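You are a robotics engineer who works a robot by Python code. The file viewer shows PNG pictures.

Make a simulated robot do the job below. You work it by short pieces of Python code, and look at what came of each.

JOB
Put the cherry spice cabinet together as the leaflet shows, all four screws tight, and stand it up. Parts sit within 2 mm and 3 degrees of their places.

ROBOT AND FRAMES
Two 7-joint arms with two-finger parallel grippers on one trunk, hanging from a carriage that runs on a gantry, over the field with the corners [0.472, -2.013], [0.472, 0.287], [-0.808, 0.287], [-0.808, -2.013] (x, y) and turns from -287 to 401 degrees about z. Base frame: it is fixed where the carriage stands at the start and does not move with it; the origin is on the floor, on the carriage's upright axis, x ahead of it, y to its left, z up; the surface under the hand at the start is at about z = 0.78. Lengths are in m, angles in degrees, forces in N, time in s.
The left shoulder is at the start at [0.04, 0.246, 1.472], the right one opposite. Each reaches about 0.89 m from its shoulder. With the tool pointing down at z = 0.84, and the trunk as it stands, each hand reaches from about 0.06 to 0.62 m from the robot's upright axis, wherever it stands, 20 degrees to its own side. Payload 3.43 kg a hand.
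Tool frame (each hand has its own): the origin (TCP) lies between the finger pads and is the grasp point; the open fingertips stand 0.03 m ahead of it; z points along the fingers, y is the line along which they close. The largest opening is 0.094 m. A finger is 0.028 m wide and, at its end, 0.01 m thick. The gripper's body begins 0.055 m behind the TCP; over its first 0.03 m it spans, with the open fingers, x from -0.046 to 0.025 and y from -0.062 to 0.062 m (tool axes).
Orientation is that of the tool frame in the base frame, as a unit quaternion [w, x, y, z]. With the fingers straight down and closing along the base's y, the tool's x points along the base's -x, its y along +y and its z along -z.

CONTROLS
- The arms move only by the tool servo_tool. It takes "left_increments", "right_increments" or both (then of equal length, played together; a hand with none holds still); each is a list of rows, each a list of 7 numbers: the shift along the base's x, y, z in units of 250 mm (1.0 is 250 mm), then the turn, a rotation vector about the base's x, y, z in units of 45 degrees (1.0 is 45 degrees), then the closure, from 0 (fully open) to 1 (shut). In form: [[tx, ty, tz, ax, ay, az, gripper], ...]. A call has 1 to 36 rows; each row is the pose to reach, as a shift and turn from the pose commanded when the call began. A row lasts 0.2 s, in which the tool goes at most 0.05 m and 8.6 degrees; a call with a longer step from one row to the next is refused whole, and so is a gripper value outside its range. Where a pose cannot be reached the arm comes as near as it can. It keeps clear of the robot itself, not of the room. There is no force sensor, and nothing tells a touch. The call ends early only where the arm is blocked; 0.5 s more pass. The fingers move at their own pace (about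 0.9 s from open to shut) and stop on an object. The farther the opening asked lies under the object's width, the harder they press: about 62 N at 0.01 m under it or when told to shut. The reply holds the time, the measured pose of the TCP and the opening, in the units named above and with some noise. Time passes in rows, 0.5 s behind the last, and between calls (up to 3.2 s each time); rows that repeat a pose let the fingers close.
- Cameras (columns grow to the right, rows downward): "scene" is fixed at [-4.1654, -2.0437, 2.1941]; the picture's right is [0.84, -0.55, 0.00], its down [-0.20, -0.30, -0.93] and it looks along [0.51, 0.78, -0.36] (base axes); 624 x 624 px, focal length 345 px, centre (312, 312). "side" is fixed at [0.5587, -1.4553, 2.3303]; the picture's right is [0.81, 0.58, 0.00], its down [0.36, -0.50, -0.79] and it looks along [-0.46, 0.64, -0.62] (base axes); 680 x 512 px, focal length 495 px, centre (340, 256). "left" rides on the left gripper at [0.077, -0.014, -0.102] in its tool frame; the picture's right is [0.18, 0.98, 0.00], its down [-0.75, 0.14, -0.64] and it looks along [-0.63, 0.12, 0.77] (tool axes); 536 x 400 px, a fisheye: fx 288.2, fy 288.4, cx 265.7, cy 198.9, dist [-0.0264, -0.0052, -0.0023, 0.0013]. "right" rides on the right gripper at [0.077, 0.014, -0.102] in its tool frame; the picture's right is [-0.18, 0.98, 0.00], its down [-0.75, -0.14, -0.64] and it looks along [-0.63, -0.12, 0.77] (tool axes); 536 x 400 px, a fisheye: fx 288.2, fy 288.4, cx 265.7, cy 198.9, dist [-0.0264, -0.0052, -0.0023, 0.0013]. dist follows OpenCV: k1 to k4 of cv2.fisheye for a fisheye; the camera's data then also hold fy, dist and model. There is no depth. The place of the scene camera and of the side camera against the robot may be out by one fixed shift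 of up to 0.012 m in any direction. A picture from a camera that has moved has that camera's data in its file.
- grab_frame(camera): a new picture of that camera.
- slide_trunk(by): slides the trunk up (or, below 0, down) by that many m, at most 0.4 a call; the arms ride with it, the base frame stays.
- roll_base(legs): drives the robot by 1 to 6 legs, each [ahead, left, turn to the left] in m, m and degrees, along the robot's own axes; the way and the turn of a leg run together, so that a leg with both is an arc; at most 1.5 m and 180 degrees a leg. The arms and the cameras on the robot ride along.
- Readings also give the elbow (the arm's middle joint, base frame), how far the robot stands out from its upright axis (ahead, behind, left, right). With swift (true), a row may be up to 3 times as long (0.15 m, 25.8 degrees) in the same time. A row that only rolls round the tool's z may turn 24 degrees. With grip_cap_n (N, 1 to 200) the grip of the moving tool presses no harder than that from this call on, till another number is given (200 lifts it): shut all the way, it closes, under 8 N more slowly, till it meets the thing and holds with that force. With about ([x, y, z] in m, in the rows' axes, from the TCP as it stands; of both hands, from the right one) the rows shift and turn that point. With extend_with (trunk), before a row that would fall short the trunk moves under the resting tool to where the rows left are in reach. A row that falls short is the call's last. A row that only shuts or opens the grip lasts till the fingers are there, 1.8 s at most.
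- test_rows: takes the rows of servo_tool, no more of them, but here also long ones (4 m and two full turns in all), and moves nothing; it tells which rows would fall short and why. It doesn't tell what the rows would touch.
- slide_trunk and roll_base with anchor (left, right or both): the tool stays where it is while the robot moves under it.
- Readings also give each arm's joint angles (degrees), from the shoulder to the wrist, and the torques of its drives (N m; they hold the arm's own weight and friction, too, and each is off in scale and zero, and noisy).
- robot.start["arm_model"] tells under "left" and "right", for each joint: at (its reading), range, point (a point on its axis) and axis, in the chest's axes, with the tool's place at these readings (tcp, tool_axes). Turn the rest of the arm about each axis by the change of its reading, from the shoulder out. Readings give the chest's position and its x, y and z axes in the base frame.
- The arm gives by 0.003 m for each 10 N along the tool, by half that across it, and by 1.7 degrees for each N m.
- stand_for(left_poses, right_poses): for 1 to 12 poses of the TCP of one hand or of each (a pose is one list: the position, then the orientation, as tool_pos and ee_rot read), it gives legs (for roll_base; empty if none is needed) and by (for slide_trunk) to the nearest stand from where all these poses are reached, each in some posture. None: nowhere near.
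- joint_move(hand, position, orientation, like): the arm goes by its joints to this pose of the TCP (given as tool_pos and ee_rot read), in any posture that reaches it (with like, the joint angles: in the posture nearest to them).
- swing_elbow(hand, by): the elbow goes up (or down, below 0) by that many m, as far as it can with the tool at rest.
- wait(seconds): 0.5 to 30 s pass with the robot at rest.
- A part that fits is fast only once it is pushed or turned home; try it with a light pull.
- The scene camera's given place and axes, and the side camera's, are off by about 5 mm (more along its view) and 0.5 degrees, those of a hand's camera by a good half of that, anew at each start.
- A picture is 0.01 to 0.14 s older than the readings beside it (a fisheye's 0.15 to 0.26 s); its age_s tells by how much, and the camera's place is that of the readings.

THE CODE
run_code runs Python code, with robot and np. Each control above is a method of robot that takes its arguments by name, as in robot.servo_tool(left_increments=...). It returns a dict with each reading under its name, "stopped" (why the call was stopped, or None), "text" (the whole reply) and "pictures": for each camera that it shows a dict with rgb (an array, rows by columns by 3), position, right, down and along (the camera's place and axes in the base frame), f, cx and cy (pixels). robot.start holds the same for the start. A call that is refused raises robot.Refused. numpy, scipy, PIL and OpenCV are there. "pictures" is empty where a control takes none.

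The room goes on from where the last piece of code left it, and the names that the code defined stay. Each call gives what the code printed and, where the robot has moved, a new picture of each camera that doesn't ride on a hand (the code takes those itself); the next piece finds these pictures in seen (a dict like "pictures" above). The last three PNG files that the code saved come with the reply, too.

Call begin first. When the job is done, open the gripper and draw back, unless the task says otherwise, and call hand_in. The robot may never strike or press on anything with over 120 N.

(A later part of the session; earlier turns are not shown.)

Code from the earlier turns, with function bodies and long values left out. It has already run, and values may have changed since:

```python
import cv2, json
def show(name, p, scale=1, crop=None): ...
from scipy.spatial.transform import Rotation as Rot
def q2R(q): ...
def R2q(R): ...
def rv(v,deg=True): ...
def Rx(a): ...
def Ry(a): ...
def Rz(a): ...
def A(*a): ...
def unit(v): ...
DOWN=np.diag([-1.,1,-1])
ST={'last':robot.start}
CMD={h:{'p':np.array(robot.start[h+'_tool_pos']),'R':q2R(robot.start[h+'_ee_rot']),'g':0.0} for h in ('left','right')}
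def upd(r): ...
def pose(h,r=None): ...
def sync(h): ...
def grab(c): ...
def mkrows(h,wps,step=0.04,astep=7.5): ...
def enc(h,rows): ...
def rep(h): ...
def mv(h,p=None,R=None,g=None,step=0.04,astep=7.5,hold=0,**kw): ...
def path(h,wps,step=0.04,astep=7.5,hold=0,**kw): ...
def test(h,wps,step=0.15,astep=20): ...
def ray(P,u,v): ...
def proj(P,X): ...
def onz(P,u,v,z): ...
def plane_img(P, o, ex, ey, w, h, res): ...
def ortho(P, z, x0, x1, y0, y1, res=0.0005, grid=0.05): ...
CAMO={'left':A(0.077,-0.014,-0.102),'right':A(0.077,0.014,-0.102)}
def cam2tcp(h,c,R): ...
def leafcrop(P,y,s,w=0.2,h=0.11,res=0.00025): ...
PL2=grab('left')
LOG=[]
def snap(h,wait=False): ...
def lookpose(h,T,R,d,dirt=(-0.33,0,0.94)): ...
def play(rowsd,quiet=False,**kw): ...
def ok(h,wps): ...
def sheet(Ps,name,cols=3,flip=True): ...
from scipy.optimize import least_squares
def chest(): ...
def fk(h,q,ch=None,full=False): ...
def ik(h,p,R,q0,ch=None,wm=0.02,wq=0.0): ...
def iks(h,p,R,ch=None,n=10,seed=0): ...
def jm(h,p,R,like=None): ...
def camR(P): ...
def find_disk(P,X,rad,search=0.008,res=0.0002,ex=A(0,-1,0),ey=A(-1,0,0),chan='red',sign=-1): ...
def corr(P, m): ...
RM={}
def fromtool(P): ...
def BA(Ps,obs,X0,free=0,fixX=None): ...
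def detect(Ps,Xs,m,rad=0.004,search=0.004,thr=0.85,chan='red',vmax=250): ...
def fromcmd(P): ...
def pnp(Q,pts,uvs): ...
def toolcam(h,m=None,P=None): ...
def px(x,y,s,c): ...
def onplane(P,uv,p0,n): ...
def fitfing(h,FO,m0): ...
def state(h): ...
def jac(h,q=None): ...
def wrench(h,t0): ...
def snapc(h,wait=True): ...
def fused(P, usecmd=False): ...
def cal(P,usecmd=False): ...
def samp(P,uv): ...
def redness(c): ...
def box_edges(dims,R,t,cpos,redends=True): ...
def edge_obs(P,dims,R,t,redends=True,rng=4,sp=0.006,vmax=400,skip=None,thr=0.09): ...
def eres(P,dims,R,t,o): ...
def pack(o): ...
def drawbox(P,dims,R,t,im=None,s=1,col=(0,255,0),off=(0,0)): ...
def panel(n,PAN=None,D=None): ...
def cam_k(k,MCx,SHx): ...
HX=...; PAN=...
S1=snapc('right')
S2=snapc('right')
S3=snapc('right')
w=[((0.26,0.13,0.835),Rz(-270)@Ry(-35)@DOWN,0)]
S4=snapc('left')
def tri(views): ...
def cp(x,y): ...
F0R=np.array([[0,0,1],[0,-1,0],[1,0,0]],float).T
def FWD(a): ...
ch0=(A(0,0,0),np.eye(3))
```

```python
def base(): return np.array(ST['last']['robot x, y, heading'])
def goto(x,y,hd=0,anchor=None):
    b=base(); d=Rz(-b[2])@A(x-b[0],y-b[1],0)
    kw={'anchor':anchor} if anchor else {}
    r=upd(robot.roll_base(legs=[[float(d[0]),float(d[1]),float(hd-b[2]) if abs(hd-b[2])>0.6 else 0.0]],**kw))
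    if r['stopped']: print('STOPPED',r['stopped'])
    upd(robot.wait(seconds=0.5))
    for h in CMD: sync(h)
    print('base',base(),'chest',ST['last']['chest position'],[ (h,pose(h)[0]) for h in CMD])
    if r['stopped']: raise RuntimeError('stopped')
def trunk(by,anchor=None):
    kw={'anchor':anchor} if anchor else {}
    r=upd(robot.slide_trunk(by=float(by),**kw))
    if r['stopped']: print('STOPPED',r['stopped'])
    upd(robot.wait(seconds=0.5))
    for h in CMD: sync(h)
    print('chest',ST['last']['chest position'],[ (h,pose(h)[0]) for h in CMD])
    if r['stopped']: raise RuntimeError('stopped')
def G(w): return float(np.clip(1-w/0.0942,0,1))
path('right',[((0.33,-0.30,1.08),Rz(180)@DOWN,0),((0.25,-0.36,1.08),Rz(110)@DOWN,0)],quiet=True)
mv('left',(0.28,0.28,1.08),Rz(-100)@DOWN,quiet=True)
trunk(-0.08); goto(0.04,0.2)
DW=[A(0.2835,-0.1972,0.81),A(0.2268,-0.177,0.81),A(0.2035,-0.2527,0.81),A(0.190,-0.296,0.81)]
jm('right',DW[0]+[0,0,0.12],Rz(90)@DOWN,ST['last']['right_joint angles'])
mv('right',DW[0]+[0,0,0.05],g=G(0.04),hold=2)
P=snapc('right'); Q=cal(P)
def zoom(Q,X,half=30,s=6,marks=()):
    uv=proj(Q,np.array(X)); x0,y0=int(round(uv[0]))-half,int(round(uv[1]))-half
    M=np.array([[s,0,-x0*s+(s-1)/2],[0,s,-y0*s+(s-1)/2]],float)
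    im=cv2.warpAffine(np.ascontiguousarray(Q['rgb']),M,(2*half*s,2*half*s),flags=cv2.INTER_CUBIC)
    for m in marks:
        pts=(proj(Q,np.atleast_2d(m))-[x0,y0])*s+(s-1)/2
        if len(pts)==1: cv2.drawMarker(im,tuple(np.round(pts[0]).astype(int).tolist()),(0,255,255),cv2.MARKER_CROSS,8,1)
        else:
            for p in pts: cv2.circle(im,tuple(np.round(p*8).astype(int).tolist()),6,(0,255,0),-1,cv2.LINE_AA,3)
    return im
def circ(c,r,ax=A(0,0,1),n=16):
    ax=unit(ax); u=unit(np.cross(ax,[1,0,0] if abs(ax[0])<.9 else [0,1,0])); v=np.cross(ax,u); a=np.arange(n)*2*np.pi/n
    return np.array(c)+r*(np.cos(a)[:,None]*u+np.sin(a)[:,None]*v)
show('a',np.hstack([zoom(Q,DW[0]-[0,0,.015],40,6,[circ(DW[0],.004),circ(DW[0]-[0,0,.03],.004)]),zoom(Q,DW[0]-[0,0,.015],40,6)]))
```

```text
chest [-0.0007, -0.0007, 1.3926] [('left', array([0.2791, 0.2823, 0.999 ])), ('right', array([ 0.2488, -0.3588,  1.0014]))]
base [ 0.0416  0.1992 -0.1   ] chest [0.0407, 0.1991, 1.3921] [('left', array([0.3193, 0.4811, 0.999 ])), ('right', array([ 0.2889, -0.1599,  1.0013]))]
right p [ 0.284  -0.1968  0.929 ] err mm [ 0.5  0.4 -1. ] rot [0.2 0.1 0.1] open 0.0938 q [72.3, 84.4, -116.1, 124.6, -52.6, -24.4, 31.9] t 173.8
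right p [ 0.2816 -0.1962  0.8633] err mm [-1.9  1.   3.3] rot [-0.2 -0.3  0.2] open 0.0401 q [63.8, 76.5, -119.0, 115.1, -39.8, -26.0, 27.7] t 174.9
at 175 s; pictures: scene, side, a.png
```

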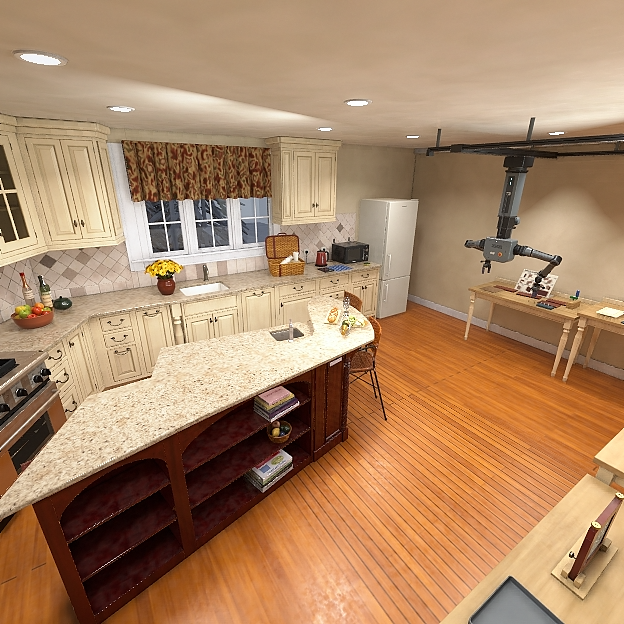

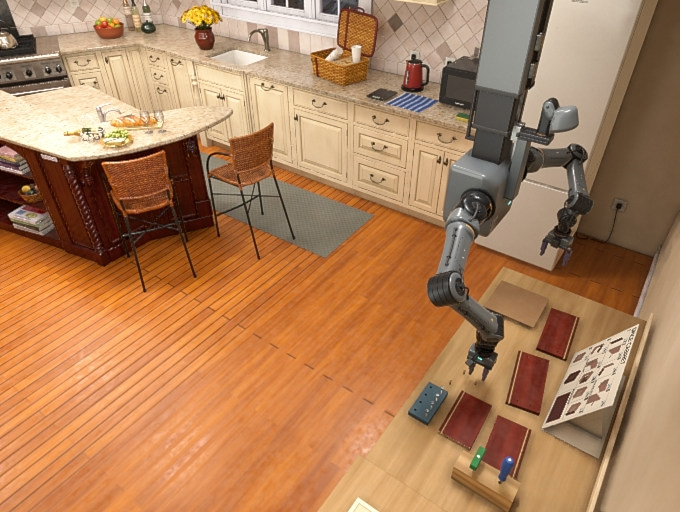

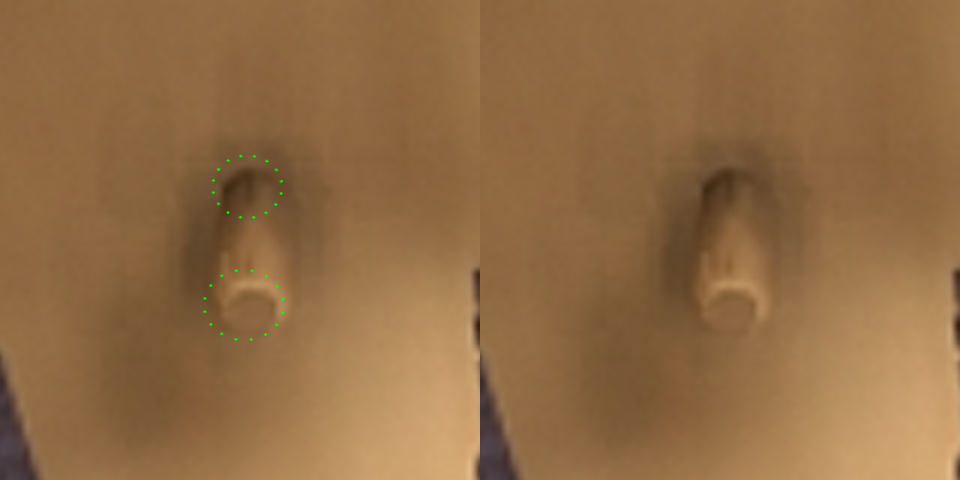

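```python
def est(h,P=None):
    P=P or snap(h); Q=fused(P); R=camR(Q)@RM[h].T
    return Q['position']-R@CAMO[h],R
def settle(h,p=None,R=None,n=2,tol=0.0006,gain=0.7,quiet=False):
    # closed loop on the fused reading; p,R are the wanted true pose
    p=CMD[h]['p'].copy() if p is None else np.array(p,float); R=CMD[h]['R'] if R is None else R
    for i in range(n+1):
        upd(robot.wait(seconds=0.5)); e,Re=est(h); d=p-e; dr=Rot.from_matrix(R@Re.T).as_rotvec()
        if not quiet: print('  settle',h,np.round(d*1000,1),np.round(np.degrees(dr),2))
        if i==n or (np.abs(d).max()<tol and np.degrees(np.abs(dr).max())<0.3): break
        mv(h,CMD[h]['p']+gain*d,Rot.from_rotvec(dr*gain*(np.degrees(np.abs(dr).max())>0.25)).as_matrix()@CMD[h]['R'],quiet=True)
    return e,Re
def rel(h,d=(0,0,0),R=None,**kw):
    return mv(h,CMD[h]['p']+np.array(d,float),None if R is None else R@CMD[h]['R'],**kw)
def zpx(Q,X,half,s,x,y):
    uv=proj(Q,np.array(X)); x0,y0=int(round(uv[0]))-half,int(round(uv[1]))-half
    return A(x0+(x-(s-1)/2)/s,y0+(y-(s-1)/2)/s)
DW[0]=onz(Q,*zpx(Q,DW[0]-[0,0,.015],40,6,250,308),0.81); print(DW[0],P['tp'])
tgt=DW[0]+[0,0,0.016]
mv('right',tgt,g=G(0.025),step=0.01); settle('right',tgt)
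P=snapc('right'); Q=cal(P); im1=zoom(Q,DW[0]-[0,0,.015],50,4,[circ(DW[0],.004),circ(DW[0]-[0,0,.03],.004)])
mv('right',g=G(0.013),hold=2,quiet=True)
mv('right',g=1,hold=5,grip_cap_n=7); mv('right',g=1,hold=3,grip_cap_n=200)
P=snapc('right'); Q=cal(P); im2=zoom(Q,DW[0]-[0,0,.015],50,4,[circ(DW[0]-[0,0,.03],.004)]); DZ=est('right',P)[0][2]-0.78
rel('right',(0,0,0.06),step=0.02,hold=1)
P=snapc('right'); T=toolcam('right',P=P); im3=zoom(T,(0,0,DZ),50,4,[circ((0,0,DZ),.003),circ((0,0,DZ-0.001),.004)])
show('a',np.hstack([im1,im2,im3])); print(DZ)
```

```text
[ 0.2829 -0.1967  0.81  ] [ 0.2817 -0.1962  0.8635]
right p [ 0.2818 -0.1966  0.8276] err mm [-1.1  0.1  1.6] rot [-0.2 -0.3  0.2] open 0.0253 q [59.7, 72.0, -119.6, 109.3, -34.4, -25.4, 26.3] t 176.5
  settle right [ 1.2 -1.  -1.6] [ 0.15  0.25 -0.11]
  settle right [-0.4 -0.6  1.4] [ 0.2   0.24 -0.14]
  settle right [ 0.7  0.3 -0.2] [ 0.16  0.24 -0.15]
right p [ 0.2813 -0.198   0.8263] err mm [-2.1 -0.2  0.4] rot [-0.2 -0.3  0.2] open 0.0061 q [59.5, 72.0, -119.6, 108.9, -34.1, -25.2, 26.1] t 183.4
right p [ 0.2813 -0.198   0.8263] err mm [-2.1 -0.2  0.4] rot [-0.2 -0.3  0.2] open 0.0061 q [59.5, 72.0, -119.6, 108.9, -34.1, -25.2, 26.1] t 184.3
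right p [ 0.2841 -0.1972  0.884 ] err mm [ 0.7  0.6 -1.9] rot [-0.2 -0.3  0.2] open 0.0061 q [64.5, 79.4, -115.9, 118.1, -44.0, -26.0, 28.5] t 186.1
0.04616007197354732
at 187 s; pictures: scene, side, a.png
```

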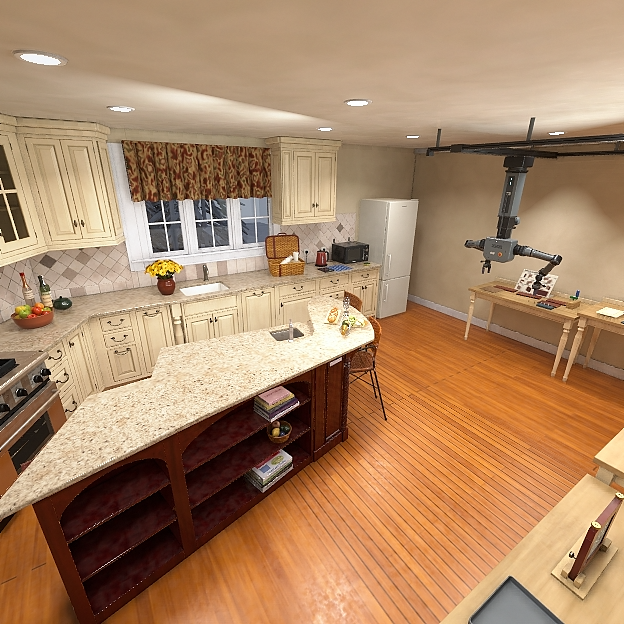

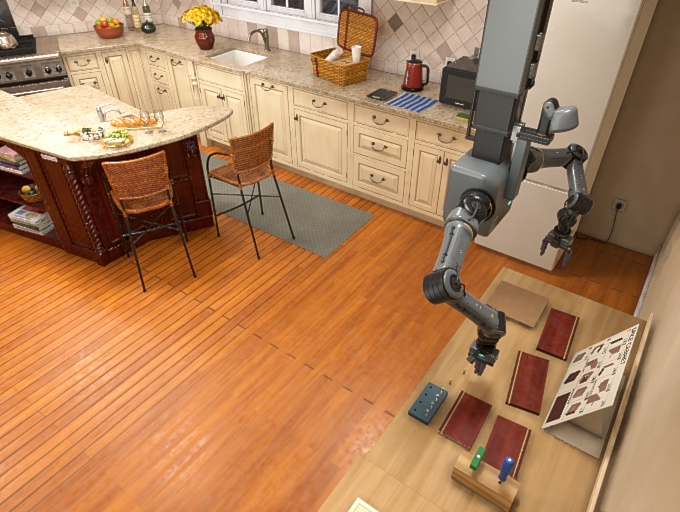

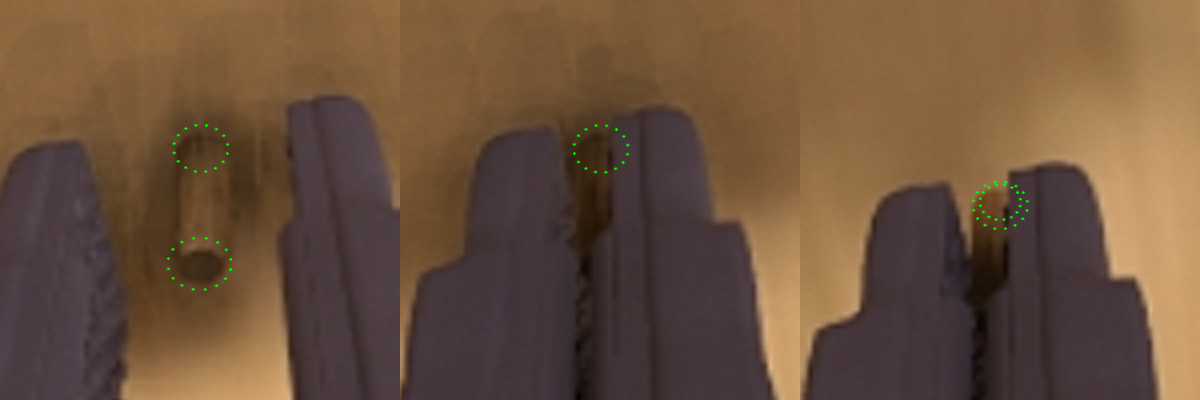

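```python
def obspose(h,T,yaw,elev,d,off=20,roll=0):
    R=Rz(yaw)@Ry(-(90-elev-off))@DOWN@Rz(roll)
    return lookpose(h,T,R,d,(-np.sin(np.radians(off)),0,np.cos(np.radians(off)))),R
HA=HX[2].copy(); print(HA)
path('right',[((0.30,-0.15,0.93),None,None),(HA+[0,0,0.10],None,None)],hold=1)
for yaw in (0,-20,-45,-90):
    p,R=obspose('left',HA+[0,0,.01],yaw,15,0.2)
    print(yaw,p,[(np.round(q).astype(int).tolist(),round(m),e) for q,m,e in iks('left',p,R,n=8)])
print(ST['last']['left_joint angles'])
```

```text
[0.4899 0.1345 0.7961]
right p [0.4919 0.1368 0.899 ] err mm [2.  2.3 2.9] rot [-0.2 -0.3  0.2] open 0.0061 q [70.4, 15.3, -103.5, 80.2, -68.3, -15.6, 64.0] t 189.5
0 [0.4251 0.1325 0.8623] [([-2, -5, -65, 78, 62, -27, 7], 18, array([0.0807, 0.3883, 1.0563])), ([58, -13, -127, 77, -65, -79, -169], 3, array([0.3472, 0.346 , 1.2045]))]
-20 [0.4283 0.1548 0.8623] [([7, 15, -75, 91, 43, -35, 20], 38, array([0.1308, 0.5061, 1.0607])), ([-7, 8, -56, 92, 34, -28, 4], 31, array([0.0578, 0.4668, 1.053 ]))]
-45 [0.4427 0.179  0.8623] [([17, 30, -75, 96, 9, -25, 34], 48, array([0.1801, 0.5906, 1.1005])), ([8, 27, -61, 96, 3, -24, 25], 48, array([0.1377, 0.5739, 1.0819])), ([-5, 18, -42, 96, -7, -25, 11], 41, array([0.0779, 0.5298, 1.0622]))]
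-90 [0.488  0.1993 0.8623] [([43, 28, -82, 73, -32, 16, 28], 51, array([0.2989, 0.5793, 1.1674])), ([22, 15, -33, 64, -65, -8, -1], 19, array([0.2322, 0.5143, 1.0948]))]
[69.7, 66.8, -96.8, 135.0, -76.9, -23.7, 55.8]
at 190 s; pictures: scene, side
```

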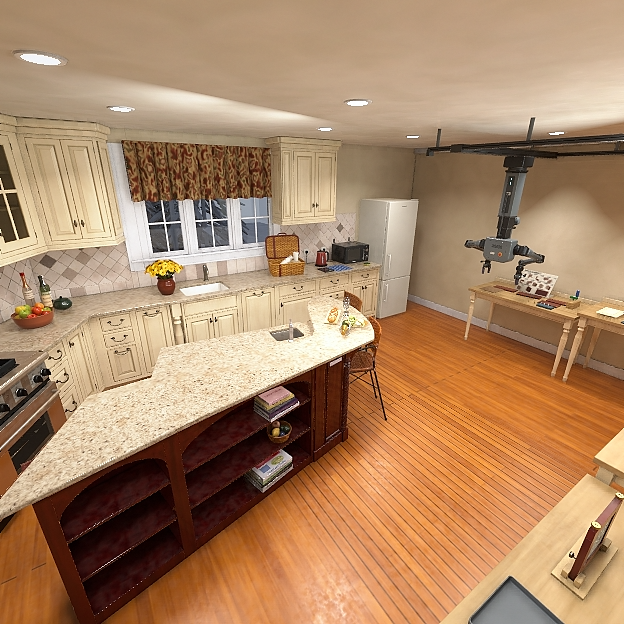

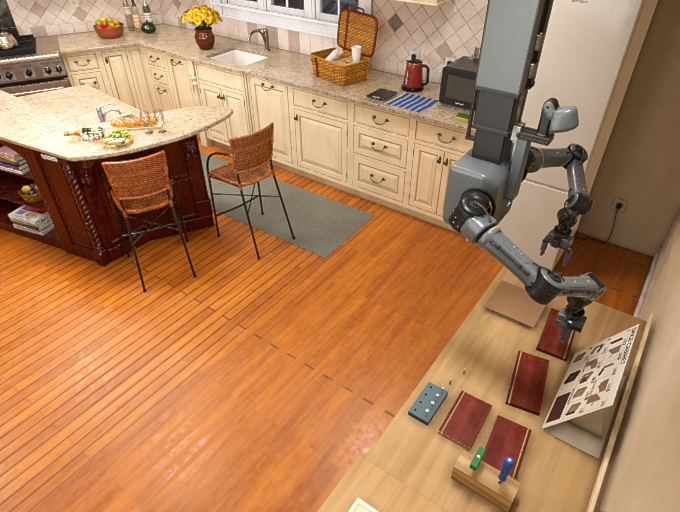

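```python
p,R=obspose('left',HA+[0,0,.01],-20,14,0.23)
w=[(p+[-0.06,0.10,0.08],R,0),(p,R,0)]
if ok('left',w): path('left',w)
tgt=HA+[0,0,DZ+0.008]
mv('right',tgt,step=0.01,hold=1); settle('right',tgt)
def tip(h,P,v): 
    e,R=est(h,P); return e+R@np.array(v)
PR=snapc('right'); PL=snapc('left'); QR=cal(PR); QL=cal(PL)
tp=tip('right',PR,(0,0,DZ))
mk=[circ(HA,.0035),circ(tp,.003)]
show('a',np.vstack([np.hstack([zoom(QR,HA,25,8,mk),zoom(QL,HA+[0,0,.01],25,8,mk)[::-1,::-1]]),np.hstack([zoom(QR,HA,25,8),zoom(QL,HA+[0,0,.01],25,8)[::-1,::-1]])]))
show('b',np.hstack([PR['rgb'],PL['rgb'][::-1,::-1]]))
```

```text
left p [0.4002 0.1636 0.8692] err mm [0.9 0.8 0.8] rot [ 0.2 -0.2  0. ] open 0.0937 q [17.2, 19.5, -93.6, 94.2, 54.6, -41.2, 27.0] t 193.4
right p [0.4905 0.1357 0.8532] err mm [0.6 1.2 2.9] rot [-0.2 -0.3  0.2] open 0.0061 q [66.3, 13.2, -105.6, 73.4, -63.2, -16.5, 59.3] t 195.1
  settle right [-0.6 -1.6 -2.1] [ 0.14  0.21 -0.11]
  settle right [ 1.  -0.1  1.9] [ 0.12  0.22 -0.09]
  settle right [-0.7 -0.2  1. ] [ 0.12  0.27 -0.18]
at 199 s; pictures: scene, side, a.png, b.png
```

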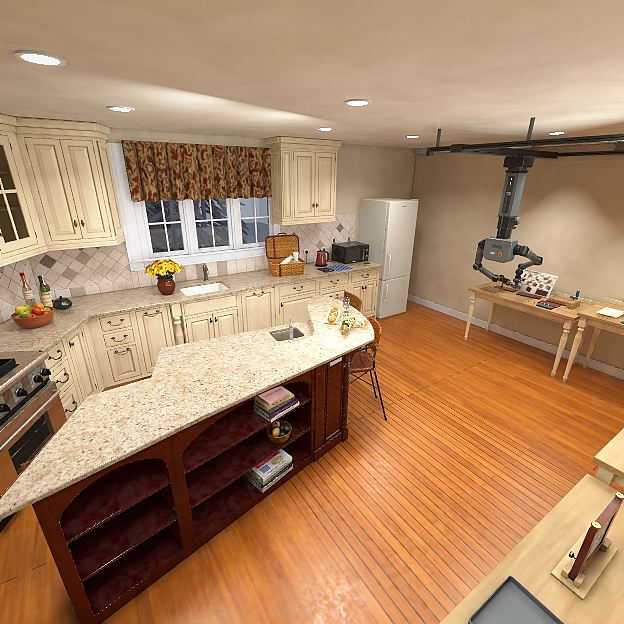

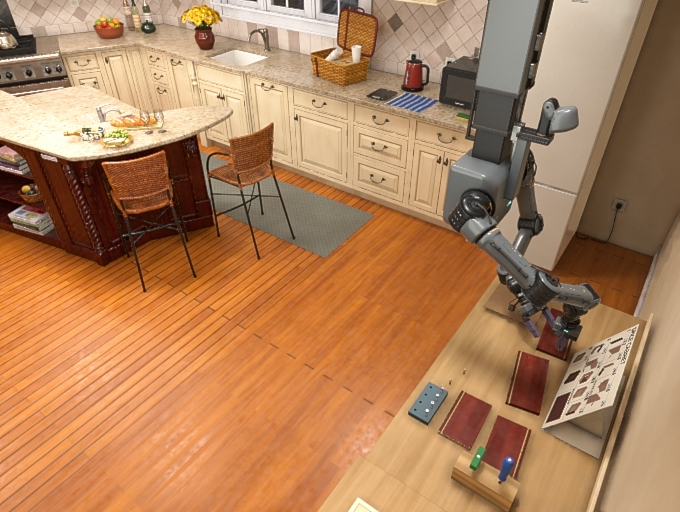

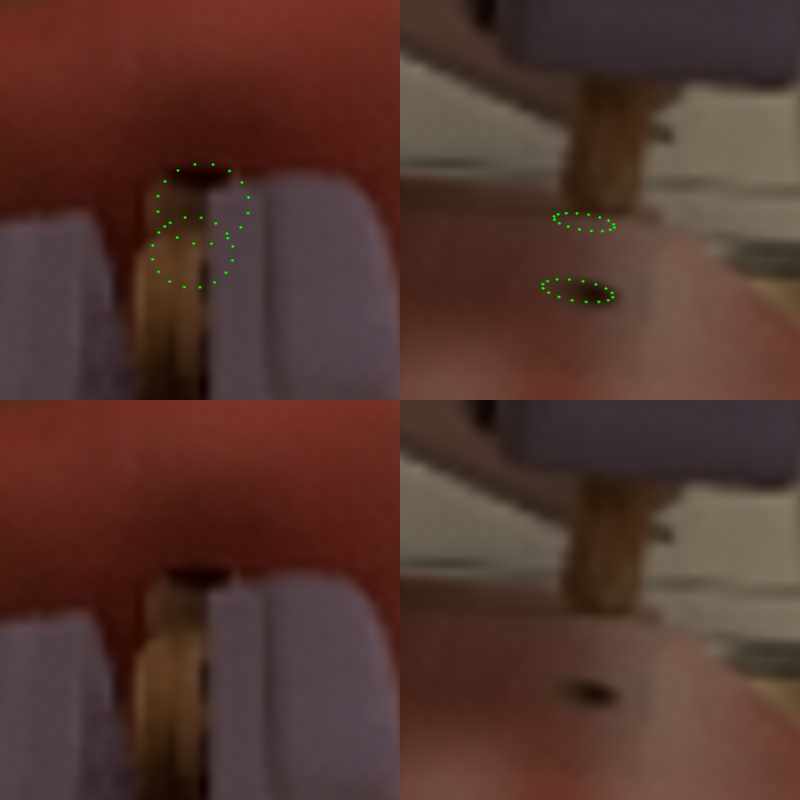

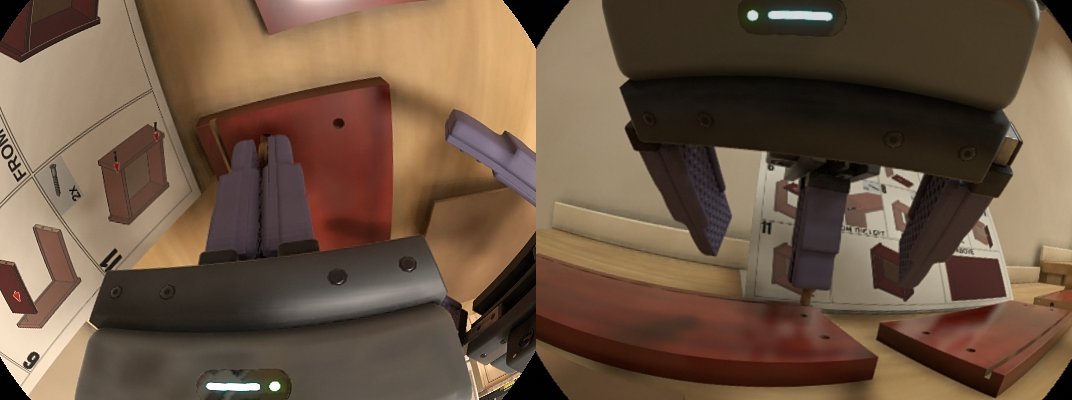

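```python
def track(P0,P1,box):
    x0,y0,x1,y1=box
    a=cv2.resize(P0['rgb'][y0:y1,x0:x1],None,fx=8,fy=8,interpolation=cv2.INTER_CUBIC); m=22
    b=cv2.resize(P1['rgb'][y0-m:y1+m,x0-m:x1+m],None,fx=8,fy=8,interpolation=cv2.INTER_CUBIC)
    r=cv2.matchTemplate(b,a,cv2.TM_CCOEFF_NORMED); j,i=np.unravel_index(r.argmax(),r.shape); return A(i/8-m,j/8-m)
P0=snapc('left'); box=(536-320,400-288,536-262,400-215)
c0=CMD['right']['p'].copy(); e0=est('right')[0]
for d,hold in [((0,0,0),0),((0,0,0),3),((0,0,.010),0),((0,0,.010),0),((0,0,.010),3),((0,0,0),0),((0,0,0),0),((0,0,0),3),((0,.0005,0),0),((0,.001,0),0),((0,.0015,0),0),((0,.001,0),0),((0,.0005,0),0),((0,0,0),0)]:
    mv('right',c0+d,hold=hold,quiet=True); P1=snapc('left'); e=est('right')[0]
    print(A(*d)*1000,hold,'read',np.round((e-e0)*1000,1),'seen (y,z) mm',np.round(track(P0,P1,box)*0.225/288*1000,2),ST['last']['chest position'],np.round((P1['position']-P0['position'])*1000,1))
```

```text
[0. 0. 0.] 0 read [0. 0. 0.] seen (y,z) mm [0. 0.] [0.0407, 0.1991, 1.3917] [0. 0. 0.]
[0. 0. 0.] 3 read [ 0. -0.  0.] seen (y,z) mm [0. 0.] [0.0407, 0.1991, 1.3917] [0.  0.  0.1]
[ 0.  0. 10.] 0 read [0.1 0.1 9.5] seen (y,z) mm [-0.68  7.71] [0.0395, 0.2003, 1.3925] [-0.1  0.   0. ]
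[ 0.  0. 10.] 0 read [0.1 0.1 9.5] seen (y,z) mm [-0.78  7.81] [0.0395, 0.2003, 1.3925] [0. 0. 0.]
[ 0.  0. 10.] 3 read [0.1 0.1 9.5] seen (y,z) mm [-0.78  7.81] [0.0395, 0.2003, 1.3925] [0. 0. 0.]
[0. 0. 0.] 0 read [ 0.8  0.8 -0.3] seen (y,z) mm [0.1 0. ] [0.0395, 0.2003, 1.3925] [0.  0.  0.1]
[0. 0. 0.] 0 read [ 0.8  0.7 -0.3] seen (y,z) mm [0.1 0. ] [0.0395, 0.2003, 1.3925] [0. 0. 0.]
[0. 0. 0.] 3 read [ 0.8  0.7 -0.3] seen (y,z) mm [0.1 0. ] [0.0395, 0.2003, 1.3925] [0. 0. 0.]
[0.  0.5 0. ] 0 read [ 1.1  0.8 -0.1] seen (y,z) mm [0.68 0.2 ] [0.0395, 0.2003, 1.3925] [0. 0. 0.]
[0. 1. 0.] 0 read [ 0.7  1.1 -0. ] seen (y,z) mm [0.98 0.2 ] [0.0395, 0.2003, 1.3925] [0. 0. 0.]
[0.  1.5 0. ] 0 read [0.5 1.1 0.9] seen (y,z) mm [0.98 0.49] [0.0395, 0.2003, 1.3925] [0. 0. 0.]
[0. 1. 0.] 0 read [-0.3  1.  -0.1] seen (y,z) mm [0.88 0.29] [0.0395, 0.2003, 1.3925] [0. 0. 0.]
[0.  0.5 0. ] 0 read [ 0.6 -0.5  0.9] seen (y,z) mm [0.1 0. ] [0.0395, 0.2003, 1.3925] [0. 0. 0.]
[0. 0. 0.] 0 read [ 2.  -0.4  0.3] seen (y,z) mm [0. 0.] [0.0395, 0.2003, 1.3925] [0. 0. 0.]
at 214 s; pictures: scene, side
```

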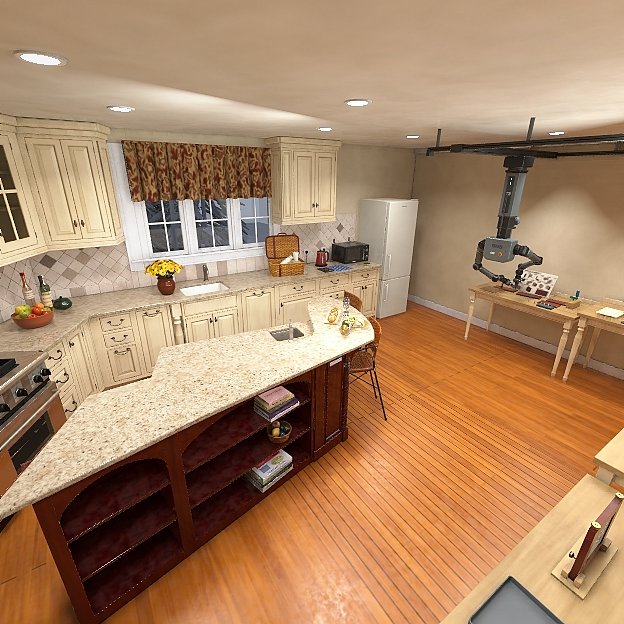

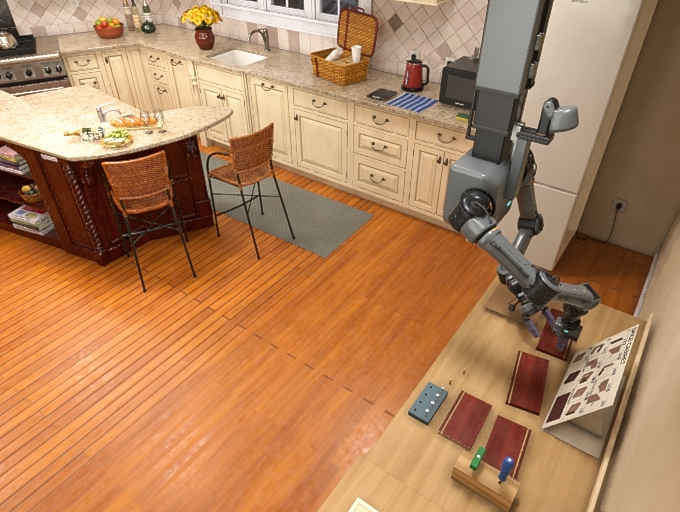

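```python
def gain(im,g=1.6): return np.clip(im.astype(np.float32)*g,0,255).astype(np.uint8)
def avgsnap(h,n=4):
    P=snapc(h); ims=[P['rgb'].astype(np.float32)]+[robot.grab_frame(camera=h)['pictures'][h]['rgb'].astype(np.float32) for i in range(n-1)]
    P['rgb']=np.round(np.mean(ims,0)).astype(np.uint8); P['nz']=float(np.std(ims[0]-ims[-1])); return P
rel('right',(-0.0011,0.0009,-0.004),hold=1)
PR=avgsnap('right'); PL=avgsnap('left'); QR=cal(PR); QL=cal(PL); print(PR['nz'],PL['nz'])
vl=np.array([HA+[0,0,z] for z in np.arange(0,0.02,0.002)])
mk=[circ(HA,.004),vl]
show('a',gain(np.hstack([zoom(QR,HA,20,10,mk),zoom(QL,HA+[0,0,.007],20,10,mk)[::-1,::-1]])))
```

```text
right p [0.4897 0.1347 0.8454] err mm [ 0.6  0.5 -0.7] rot [-0.2 -0.3  0.2] open 0.0061 q [65.8, 12.8, -106.6, 72.2, -62.0, -16.1, 58.7] t 214.1
5.690221786499023 1.1057180166244507
at 215 s; pictures: scene, side, a.png
```

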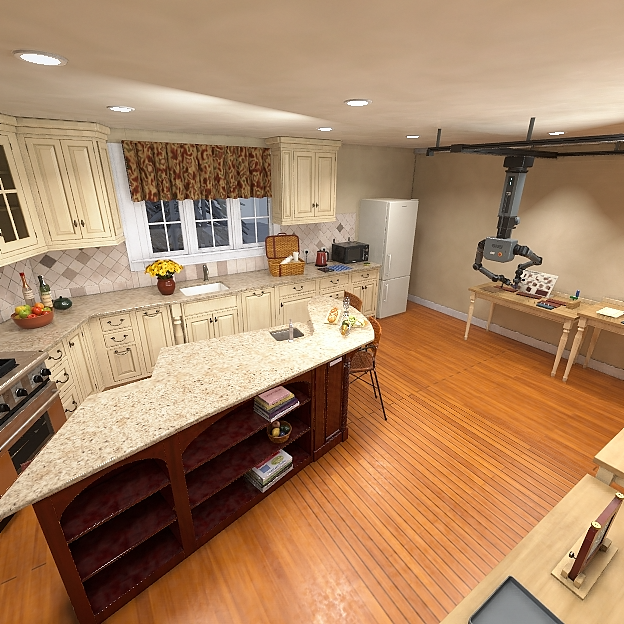

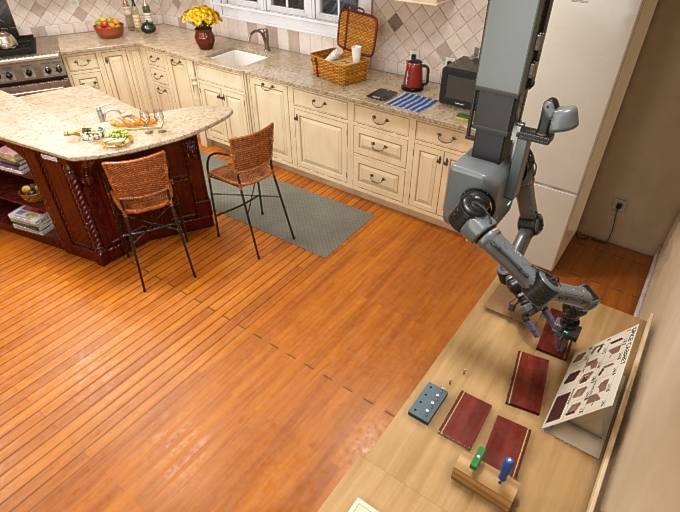

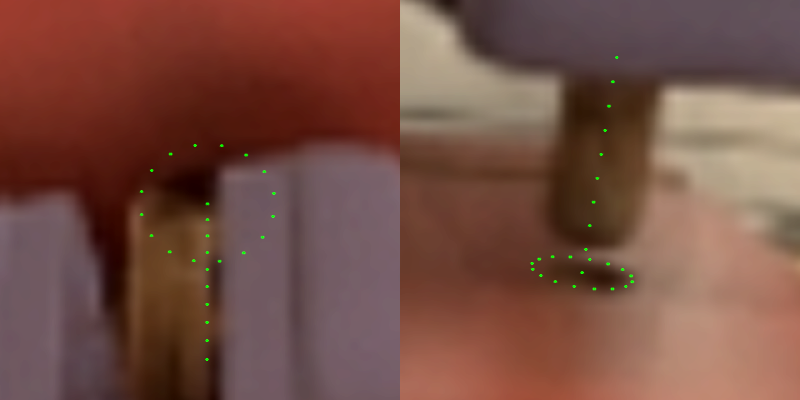

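```python
def torq(h,n=1):
    ts=[np.array(ST['last'][h+'_joint torques'])]
    for i in range(n-1): upd(robot.wait(seconds=0.5)); ts.append(np.array(ST['last'][h+'_joint torques']))
    return np.mean(ts,0)
def push(h,d,n,maxlag=0.006,t0=None,quiet=False,cb=None,stop=None):
    d=np.array(d,float); u=unit(d); t0=torq(h,2) if t0 is None else t0; out=[]
    for i in range(n):
        rel(h,d,quiet=True); e,Re=est(h); err=e-CMD[h]['p']; lag=-err@u; w=wrench(h,t0); out.append((e,lag,w))
        if not quiet: print(i,'cmd',CMD[h]['p'],'at',e,'lag %.1f'%(lag*1000),'F',np.round(w[:3],0),'rot',np.round(np.degrees(Rot.from_matrix(Re@CMD[h]['R'].T).as_rotvec()),1),cb() if cb else '')
        if lag>maxlag or (stop and stop(e,lag,w)): break
    return out
rel('right',(0,0.0003,0),quiet=True)
o=push('right',(0,0,-0.0015),14,maxlag=0.006)
PL=avgsnap('left'); QL=cal(PL)
show('a',gain(zoom(QL,HA+[0,0,.007],30,7,mk)[::-1,::-1]))
```

```text
0 cmd [0.4891 0.1345 0.8446] at [0.4891 0.1347 0.845 ] lag 0.4 F [ 2.  3. -3.] rot [-0.2 -0.3  0.1] 
1 cmd [0.4891 0.1345 0.8431] at [0.4889 0.1345 0.8433] lag 0.2 F [ 2.  2. -2.] rot [-0.1 -0.2  0.1] 
2 cmd [0.4891 0.1345 0.8416] at [0.4893 0.1346 0.8414] lag -0.2 F [ 1.  1. -2.] rot [-0.1 -0.2  0.1] 
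3 cmd [0.4891 0.1345 0.8401] at [0.4882 0.1355 0.8393] lag -0.8 F [ 0.  2. -2.] rot [-0.1 -0.3  0.1] 
4 cmd [0.4891 0.1345 0.8386] at [0.4891 0.1345 0.8379] lag -0.7 F [-2. -1. -2.] rot [-0.2 -0.4  0.2] 
5 cmd [0.4891 0.1345 0.8371] at [0.4891 0.1348 0.8372] lag 0.1 F [ 1.  3. -6.] rot [-0.1 -0.3  0.1] 
6 cmd [0.4891 0.1345 0.8356] at [0.489  0.1357 0.8367] lag 1.1 F [ 0.  1. -8.] rot [-0.1 -0.3  0.1] 
7 cmd [0.4891 0.1345 0.8341] at [0.4892 0.1346 0.8367] lag 2.6 F [  1.   3. -10.] rot [-0.2 -0.2  0.1] 
8 cmd [0.4891 0.1345 0.8326] at [0.4896 0.1348 0.8364] lag 3.7 F [  2.   3. -12.] rot [-0.2 -0.2  0.1] 
9 cmd [0.4891 0.1345 0.8311] at [0.489  0.1346 0.8349] lag 3.8 F [  2.   2. -14.] rot [-0.1 -0.2  0.1] 
10 cmd [0.4891 0.1345 0.8296] at [0.4893 0.1361 0.8337] lag 4.1 F [  1.  -0. -15.] rot [-0.1 -0.2  0.1] 
11 cmd [0.4891 0.1345 0.8281] at [0.4893 0.1354 0.8329] lag 4.8 F [  5.   4. -20.] rot [-0.2 -0.2  0.1] 
12 cmd [0.4891 0.1345 0.8266] at [0.4899 0.1353 0.8324] lag 5.8 F [  6.   5. -22.] rot [-0.2 -0.2  0.1] 
13 cmd [0.4891 0.1345 0.8251] at [0.4899 0.1353 0.832 ] lag 6.9 F [  6.   5. -22.] rot [-0.1 -0.   0.2]
at 223 s; pictures: scene, side, a.png
```

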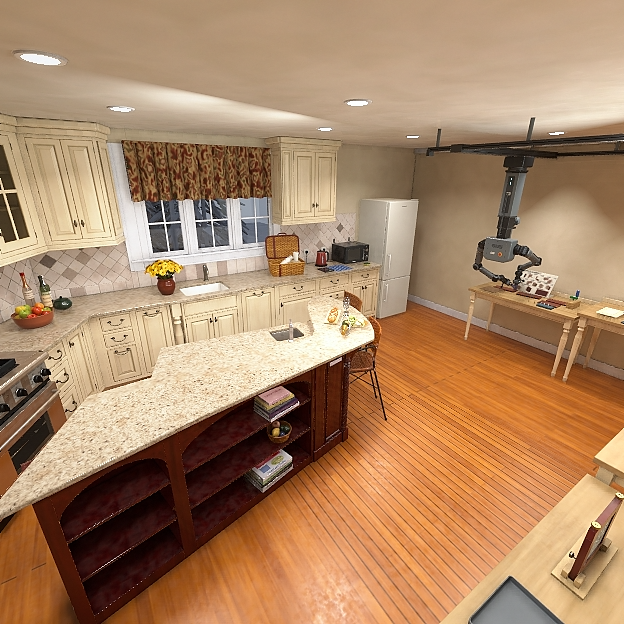

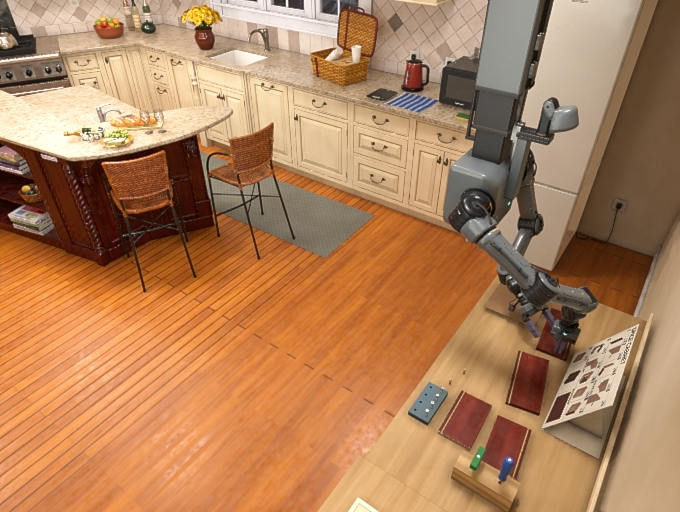

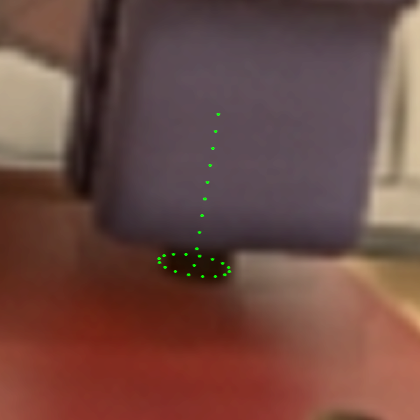

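```python
o=push('right',(0,0,-0.0015),6,maxlag=0.012)
```

```text
0 cmd [0.4891 0.1345 0.8236] at [0.4895 0.1356 0.8318] lag 8.2 F [-3. -3. -1.] rot [-0.2 -0.1  0.3] 
1 cmd [0.4891 0.1345 0.8221] at [0.4895 0.1355 0.8295] lag 7.4 F [ 2.  1. -7.] rot [-0.2 -0.   0.3] 
2 cmd [0.4891 0.1345 0.8206] at [0.4897 0.1351 0.8285] lag 7.9 F [ 2.  1. -7.] rot [-0.2  0.   0.3] 
3 cmd [0.4891 0.1345 0.8191] at [0.4899 0.1351 0.8278] lag 8.7 F [-1. -1. -5.] rot [-0.1 -0.1  0.2] 
4 cmd [0.4891 0.1345 0.8176] at [0.4895 0.1353 0.8254] lag 7.8 F [-1. -2. -5.] rot [-0.   0.   0.2] 
5 cmd [0.4891 0.1345 0.8161] at [0.4895 0.1353 0.8254] lag 9.3 F [  3.   1. -12.] rot [-0.   0.   0.2]
at 226 s; pictures: scene, side
```

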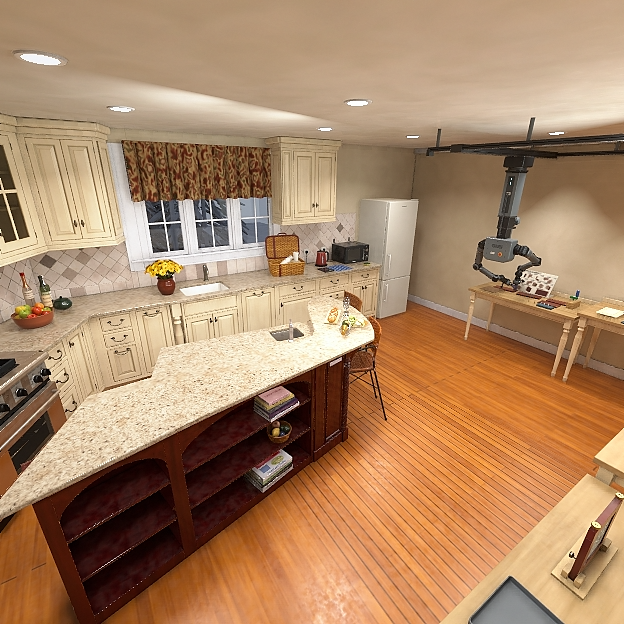

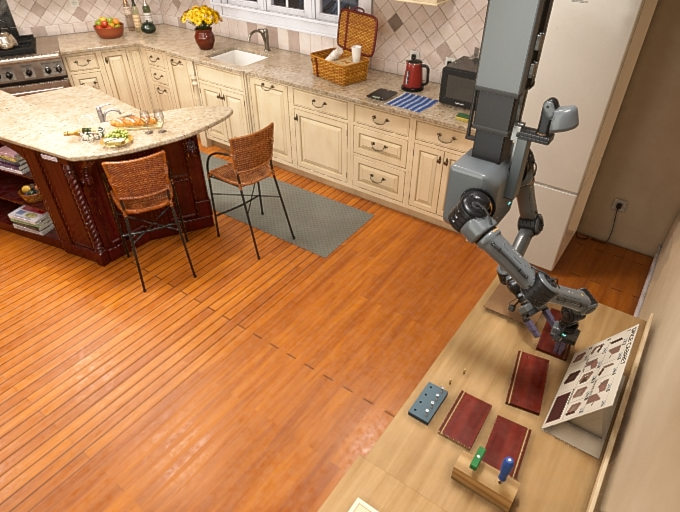

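```python
mv('right',CMD['right']['p']*[1,1,0]+[0,0,0.8255],step=0.004,hold=1)
mv('right',g=G(0.03),hold=2,quiet=True); rel('right',(0,0,0.04),step=0.01)
PL=avgsnap('left'); QL=cal(PL)
vl=np.array([HA+[0,0,z] for z in np.arange(0,0.0241,0.002)]); mk=[circ(HA,.004),vl]
show('a',gain(zoom(QL,HA+[0,0,.010],25,9,mk)[::-1,::-1]))
```

```text
right p [0.4889 0.135  0.8265] err mm [-0.2  0.5  1. ] rot [0.  0.  0.2] open 0.0061 q [63.9, 11.7, -107.0, 68.8, -60.0, -16.0, 56.4] t 227.5
right p [0.4894 0.1332 0.8651] err mm [ 0.3 -1.3 -0.4] rot [0.  0.  0.2] open 0.0299 q [68.0, 14.4, -105.9, 76.3, -64.1, -15.8, 61.1] t 230.0
at 230 s; pictures: scene, side, a.png
```

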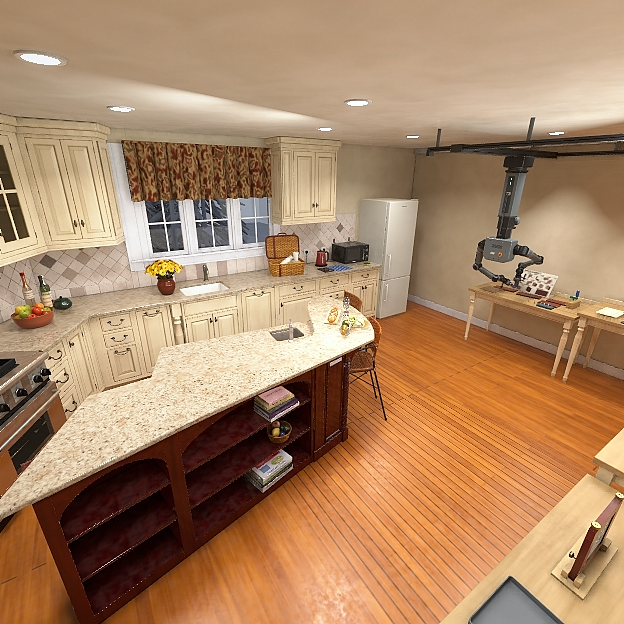

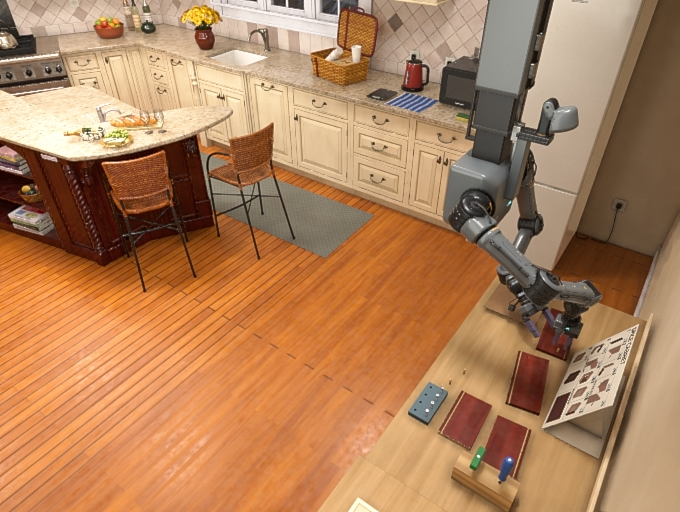

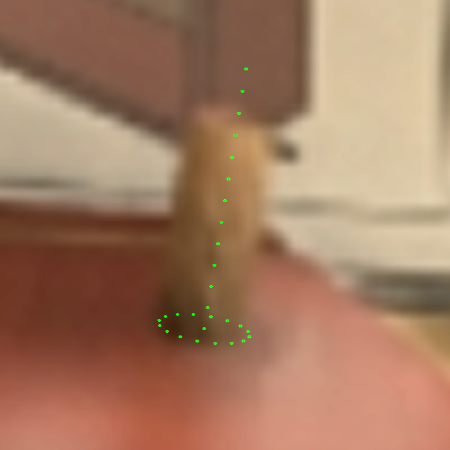

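```python
mv('right',g=1,hold=3,quiet=True)
mv('right',CMD['right']['p']*[1,1,0]+[0,0.0005,0.850],step=0.005,quiet=True)
o=push('right',(0,0,-0.002),12,maxlag=0.0135)
mv('right',CMD['right']['p']*[1,1,0]+[0,0,0.865],step=0.005,quiet=True)
PL=avgsnap('left'); QL=cal(PL)
show('a',gain(zoom(QL,HA+[0,0,.010],25,9,mk)[::-1,::-1]))
```

```text
0 cmd [0.4891 0.135  0.848 ] at [0.4883 0.1353 0.8461] lag -1.9 F [ 4.  3. -3.] rot [-0.   0.   0.1] 
1 cmd [0.4891 0.135  0.846 ] at [0.4891 0.1355 0.8467] lag 0.7 F [ 2.  2. -2.] rot [ 0.  -0.   0.2] 
2 cmd [0.4891 0.135  0.844 ] at [0.4901 0.1348 0.8447] lag 0.7 F [ 1.  0. -5.] rot [ 0.  -0.   0.1] 
3 cmd [0.4891 0.135  0.842 ] at [0.4902 0.135  0.8446] lag 2.6 F [  3.   3. -13.] rot [ 0.1 -0.1  0.1] 
4 cmd [0.4891 0.135  0.84  ] at [0.4904 0.1348 0.8448] lag 4.8 F [  9.   5. -20.] rot [0.  0.2 0.1] 
5 cmd [0.4891 0.135  0.838 ] at [0.4904 0.1349 0.8448] lag 6.8 F [  4.   2. -19.] rot [0.  0.1 0.1] 
6 cmd [0.4891 0.135  0.836 ] at [0.4913 0.1358 0.8441] lag 8.1 F [  9.   6. -28.] rot [0.  0.1 0.1] 
7 cmd [0.4891 0.135  0.834 ] at [0.4913 0.1358 0.8441] lag 10.1 F [ 11.   6. -34.] rot [-0.   0.2  0.1] 
8 cmd [0.4891 0.135  0.832 ] at [0.4914 0.1357 0.844 ] lag 12.0 F [ 12.   7. -40.] rot [0.  0.2 0.2] 
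9 cmd [0.4891 0.135  0.83  ] at [0.4911 0.1354 0.8439] lag 13.9 F [ 13.   7. -45.] rot [-0.1  0.4  0.2]
at 241 s; pictures: scene, side, a.png
```

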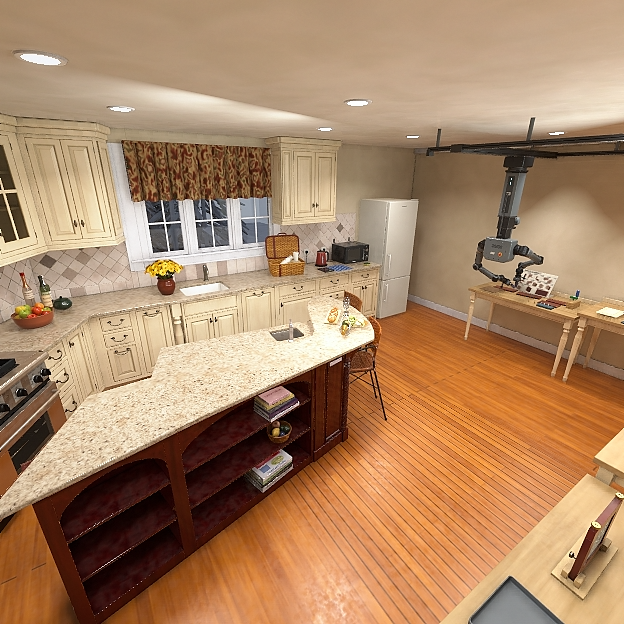

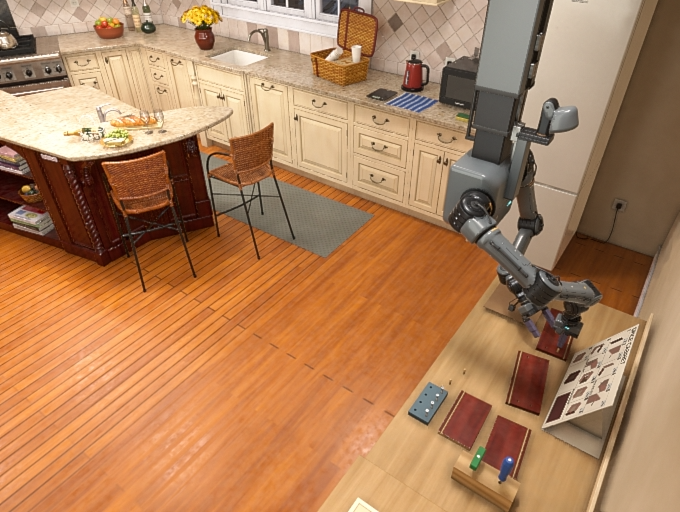

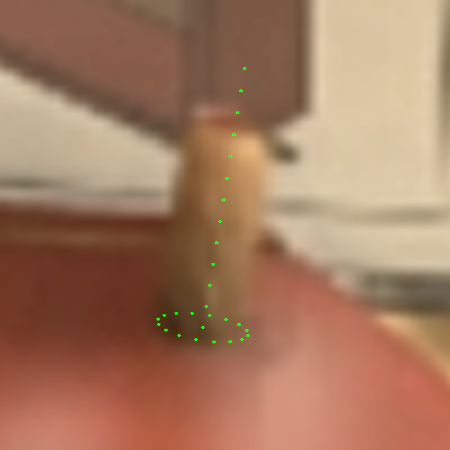

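```python
path('left',[(CMD['left']['p']+[-0.06,0.10,0.08],None,0),((0.33,0.50,1.02),Rz(-60)@Ry(-30)@DOWN,0)],quiet=True)
def fitflat(Ps,n,pose0=None,rngs=(8,4,3),vmax=255,z=None):
    x=np.array(PAN[n] if pose0 is None else pose0,float); d=panel(n)[0]; zc=(0.788 if z is None else z)
    for rng in rngs:
        EO=[(Q,edge_obs(Q,d,Rz(x[2]),A(x[0],x[1],zc),n in 'AB',rng,vmax=vmax)) for Q in Ps]; EO=[(Q,pack(o)) for Q,o in EO if len(o)>2]
        s=least_squares(lambda y:np.r_[np.concatenate([eres(Q,d,Rz(y[2]),A(y[0],y[1],zc),o) for Q,o in EO]),(y-x)/[.1,.1,100]],x,loss='cauchy',f_scale=0.7,x_scale=[.001,.001,.1]); x=s.x
    print(n,'pose',x,'n',len(s.fun)-3,'med px %.2f'%np.median(np.abs(s.fun))); return x
def overlay(Q,boxes,s=1.5,flip=True):
    im=cv2.resize(Q['rgb'],None,fx=s,fy=s,interpolation=cv2.INTER_CUBIC)
    for b in boxes: drawbox(Q,*b,im=im,s=s)
    return im[::-1,::-1] if flip else im
c=A(PAN['C'][0],PAN['C'][1],0)
path('right',[(CMD['right']['p']+[0,0,0.08],None,G(0.08)),((0.36,-0.15,0.96),Rz(110)@DOWN,None),(c+[0,0,0.92],Rz(135)@DOWN,None)],quiet=True)
mv('right',c+[0,0,0.832],step=0.02,quiet=True); rel('right',(0,0,-0.002),quiet=True)
P1=snapc('right'); PAN['C']=fitflat([cal(P1)],'C')
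o=push('right',(0,0,-0.002),6,maxlag=0.004)
rel('right',(0,0.04,0),step=0.005,hold=1)
P2=snapc('right'); x=fitflat([cal(P2)],'C',PAN['C']+[0,0.04,0]); 
show('a',overlay(cal(P2),[panel('C',{'C':x})]))
```

```text
C pose [ 0.3181 -0.3642 91.6963] n 48 med px 0.24
0 cmd [ 0.3176 -0.3652  0.828 ] at [ 0.3175 -0.3647  0.8276] lag -0.4 F [ 0. -0. -1.] rot [0.1 0.1 0.1] 
1 cmd [ 0.3176 -0.3652  0.826 ] at [ 0.3168 -0.3649  0.8267] lag 0.7 F [ 1. -2. -4.] rot [0.1 0.  0.1] 
2 cmd [ 0.3176 -0.3652  0.824 ] at [ 0.3173 -0.3648  0.8255] lag 1.5 F [ 2. -2. -9.] rot [0. 0. 0.] 
3 cmd [ 0.3176 -0.3652  0.822 ] at [ 0.3174 -0.3649  0.8255] lag 3.5 F [  5.  -5. -17.] rot [0. 0. 0.] 
4 cmd [ 0.3176 -0.3652  0.82  ] at [ 0.3174 -0.3649  0.8254] lag 5.4 F [  5.  -5. -26.] rot [0.  0.1 0. ] 
right p [ 0.3183 -0.3309  0.8265] err mm [ 0.7 -5.7  6.5] rot [-0.2 -0.2  0.1] open 0.0795 q [62.6, 76.2, -120.1, 90.8, -33.2, -7.0, -32.4] t 254.6
C pose [ 0.3178 -0.3639 91.7595] n 40 med px 0.04
at 255 s; pictures: scene, side, a.png
```

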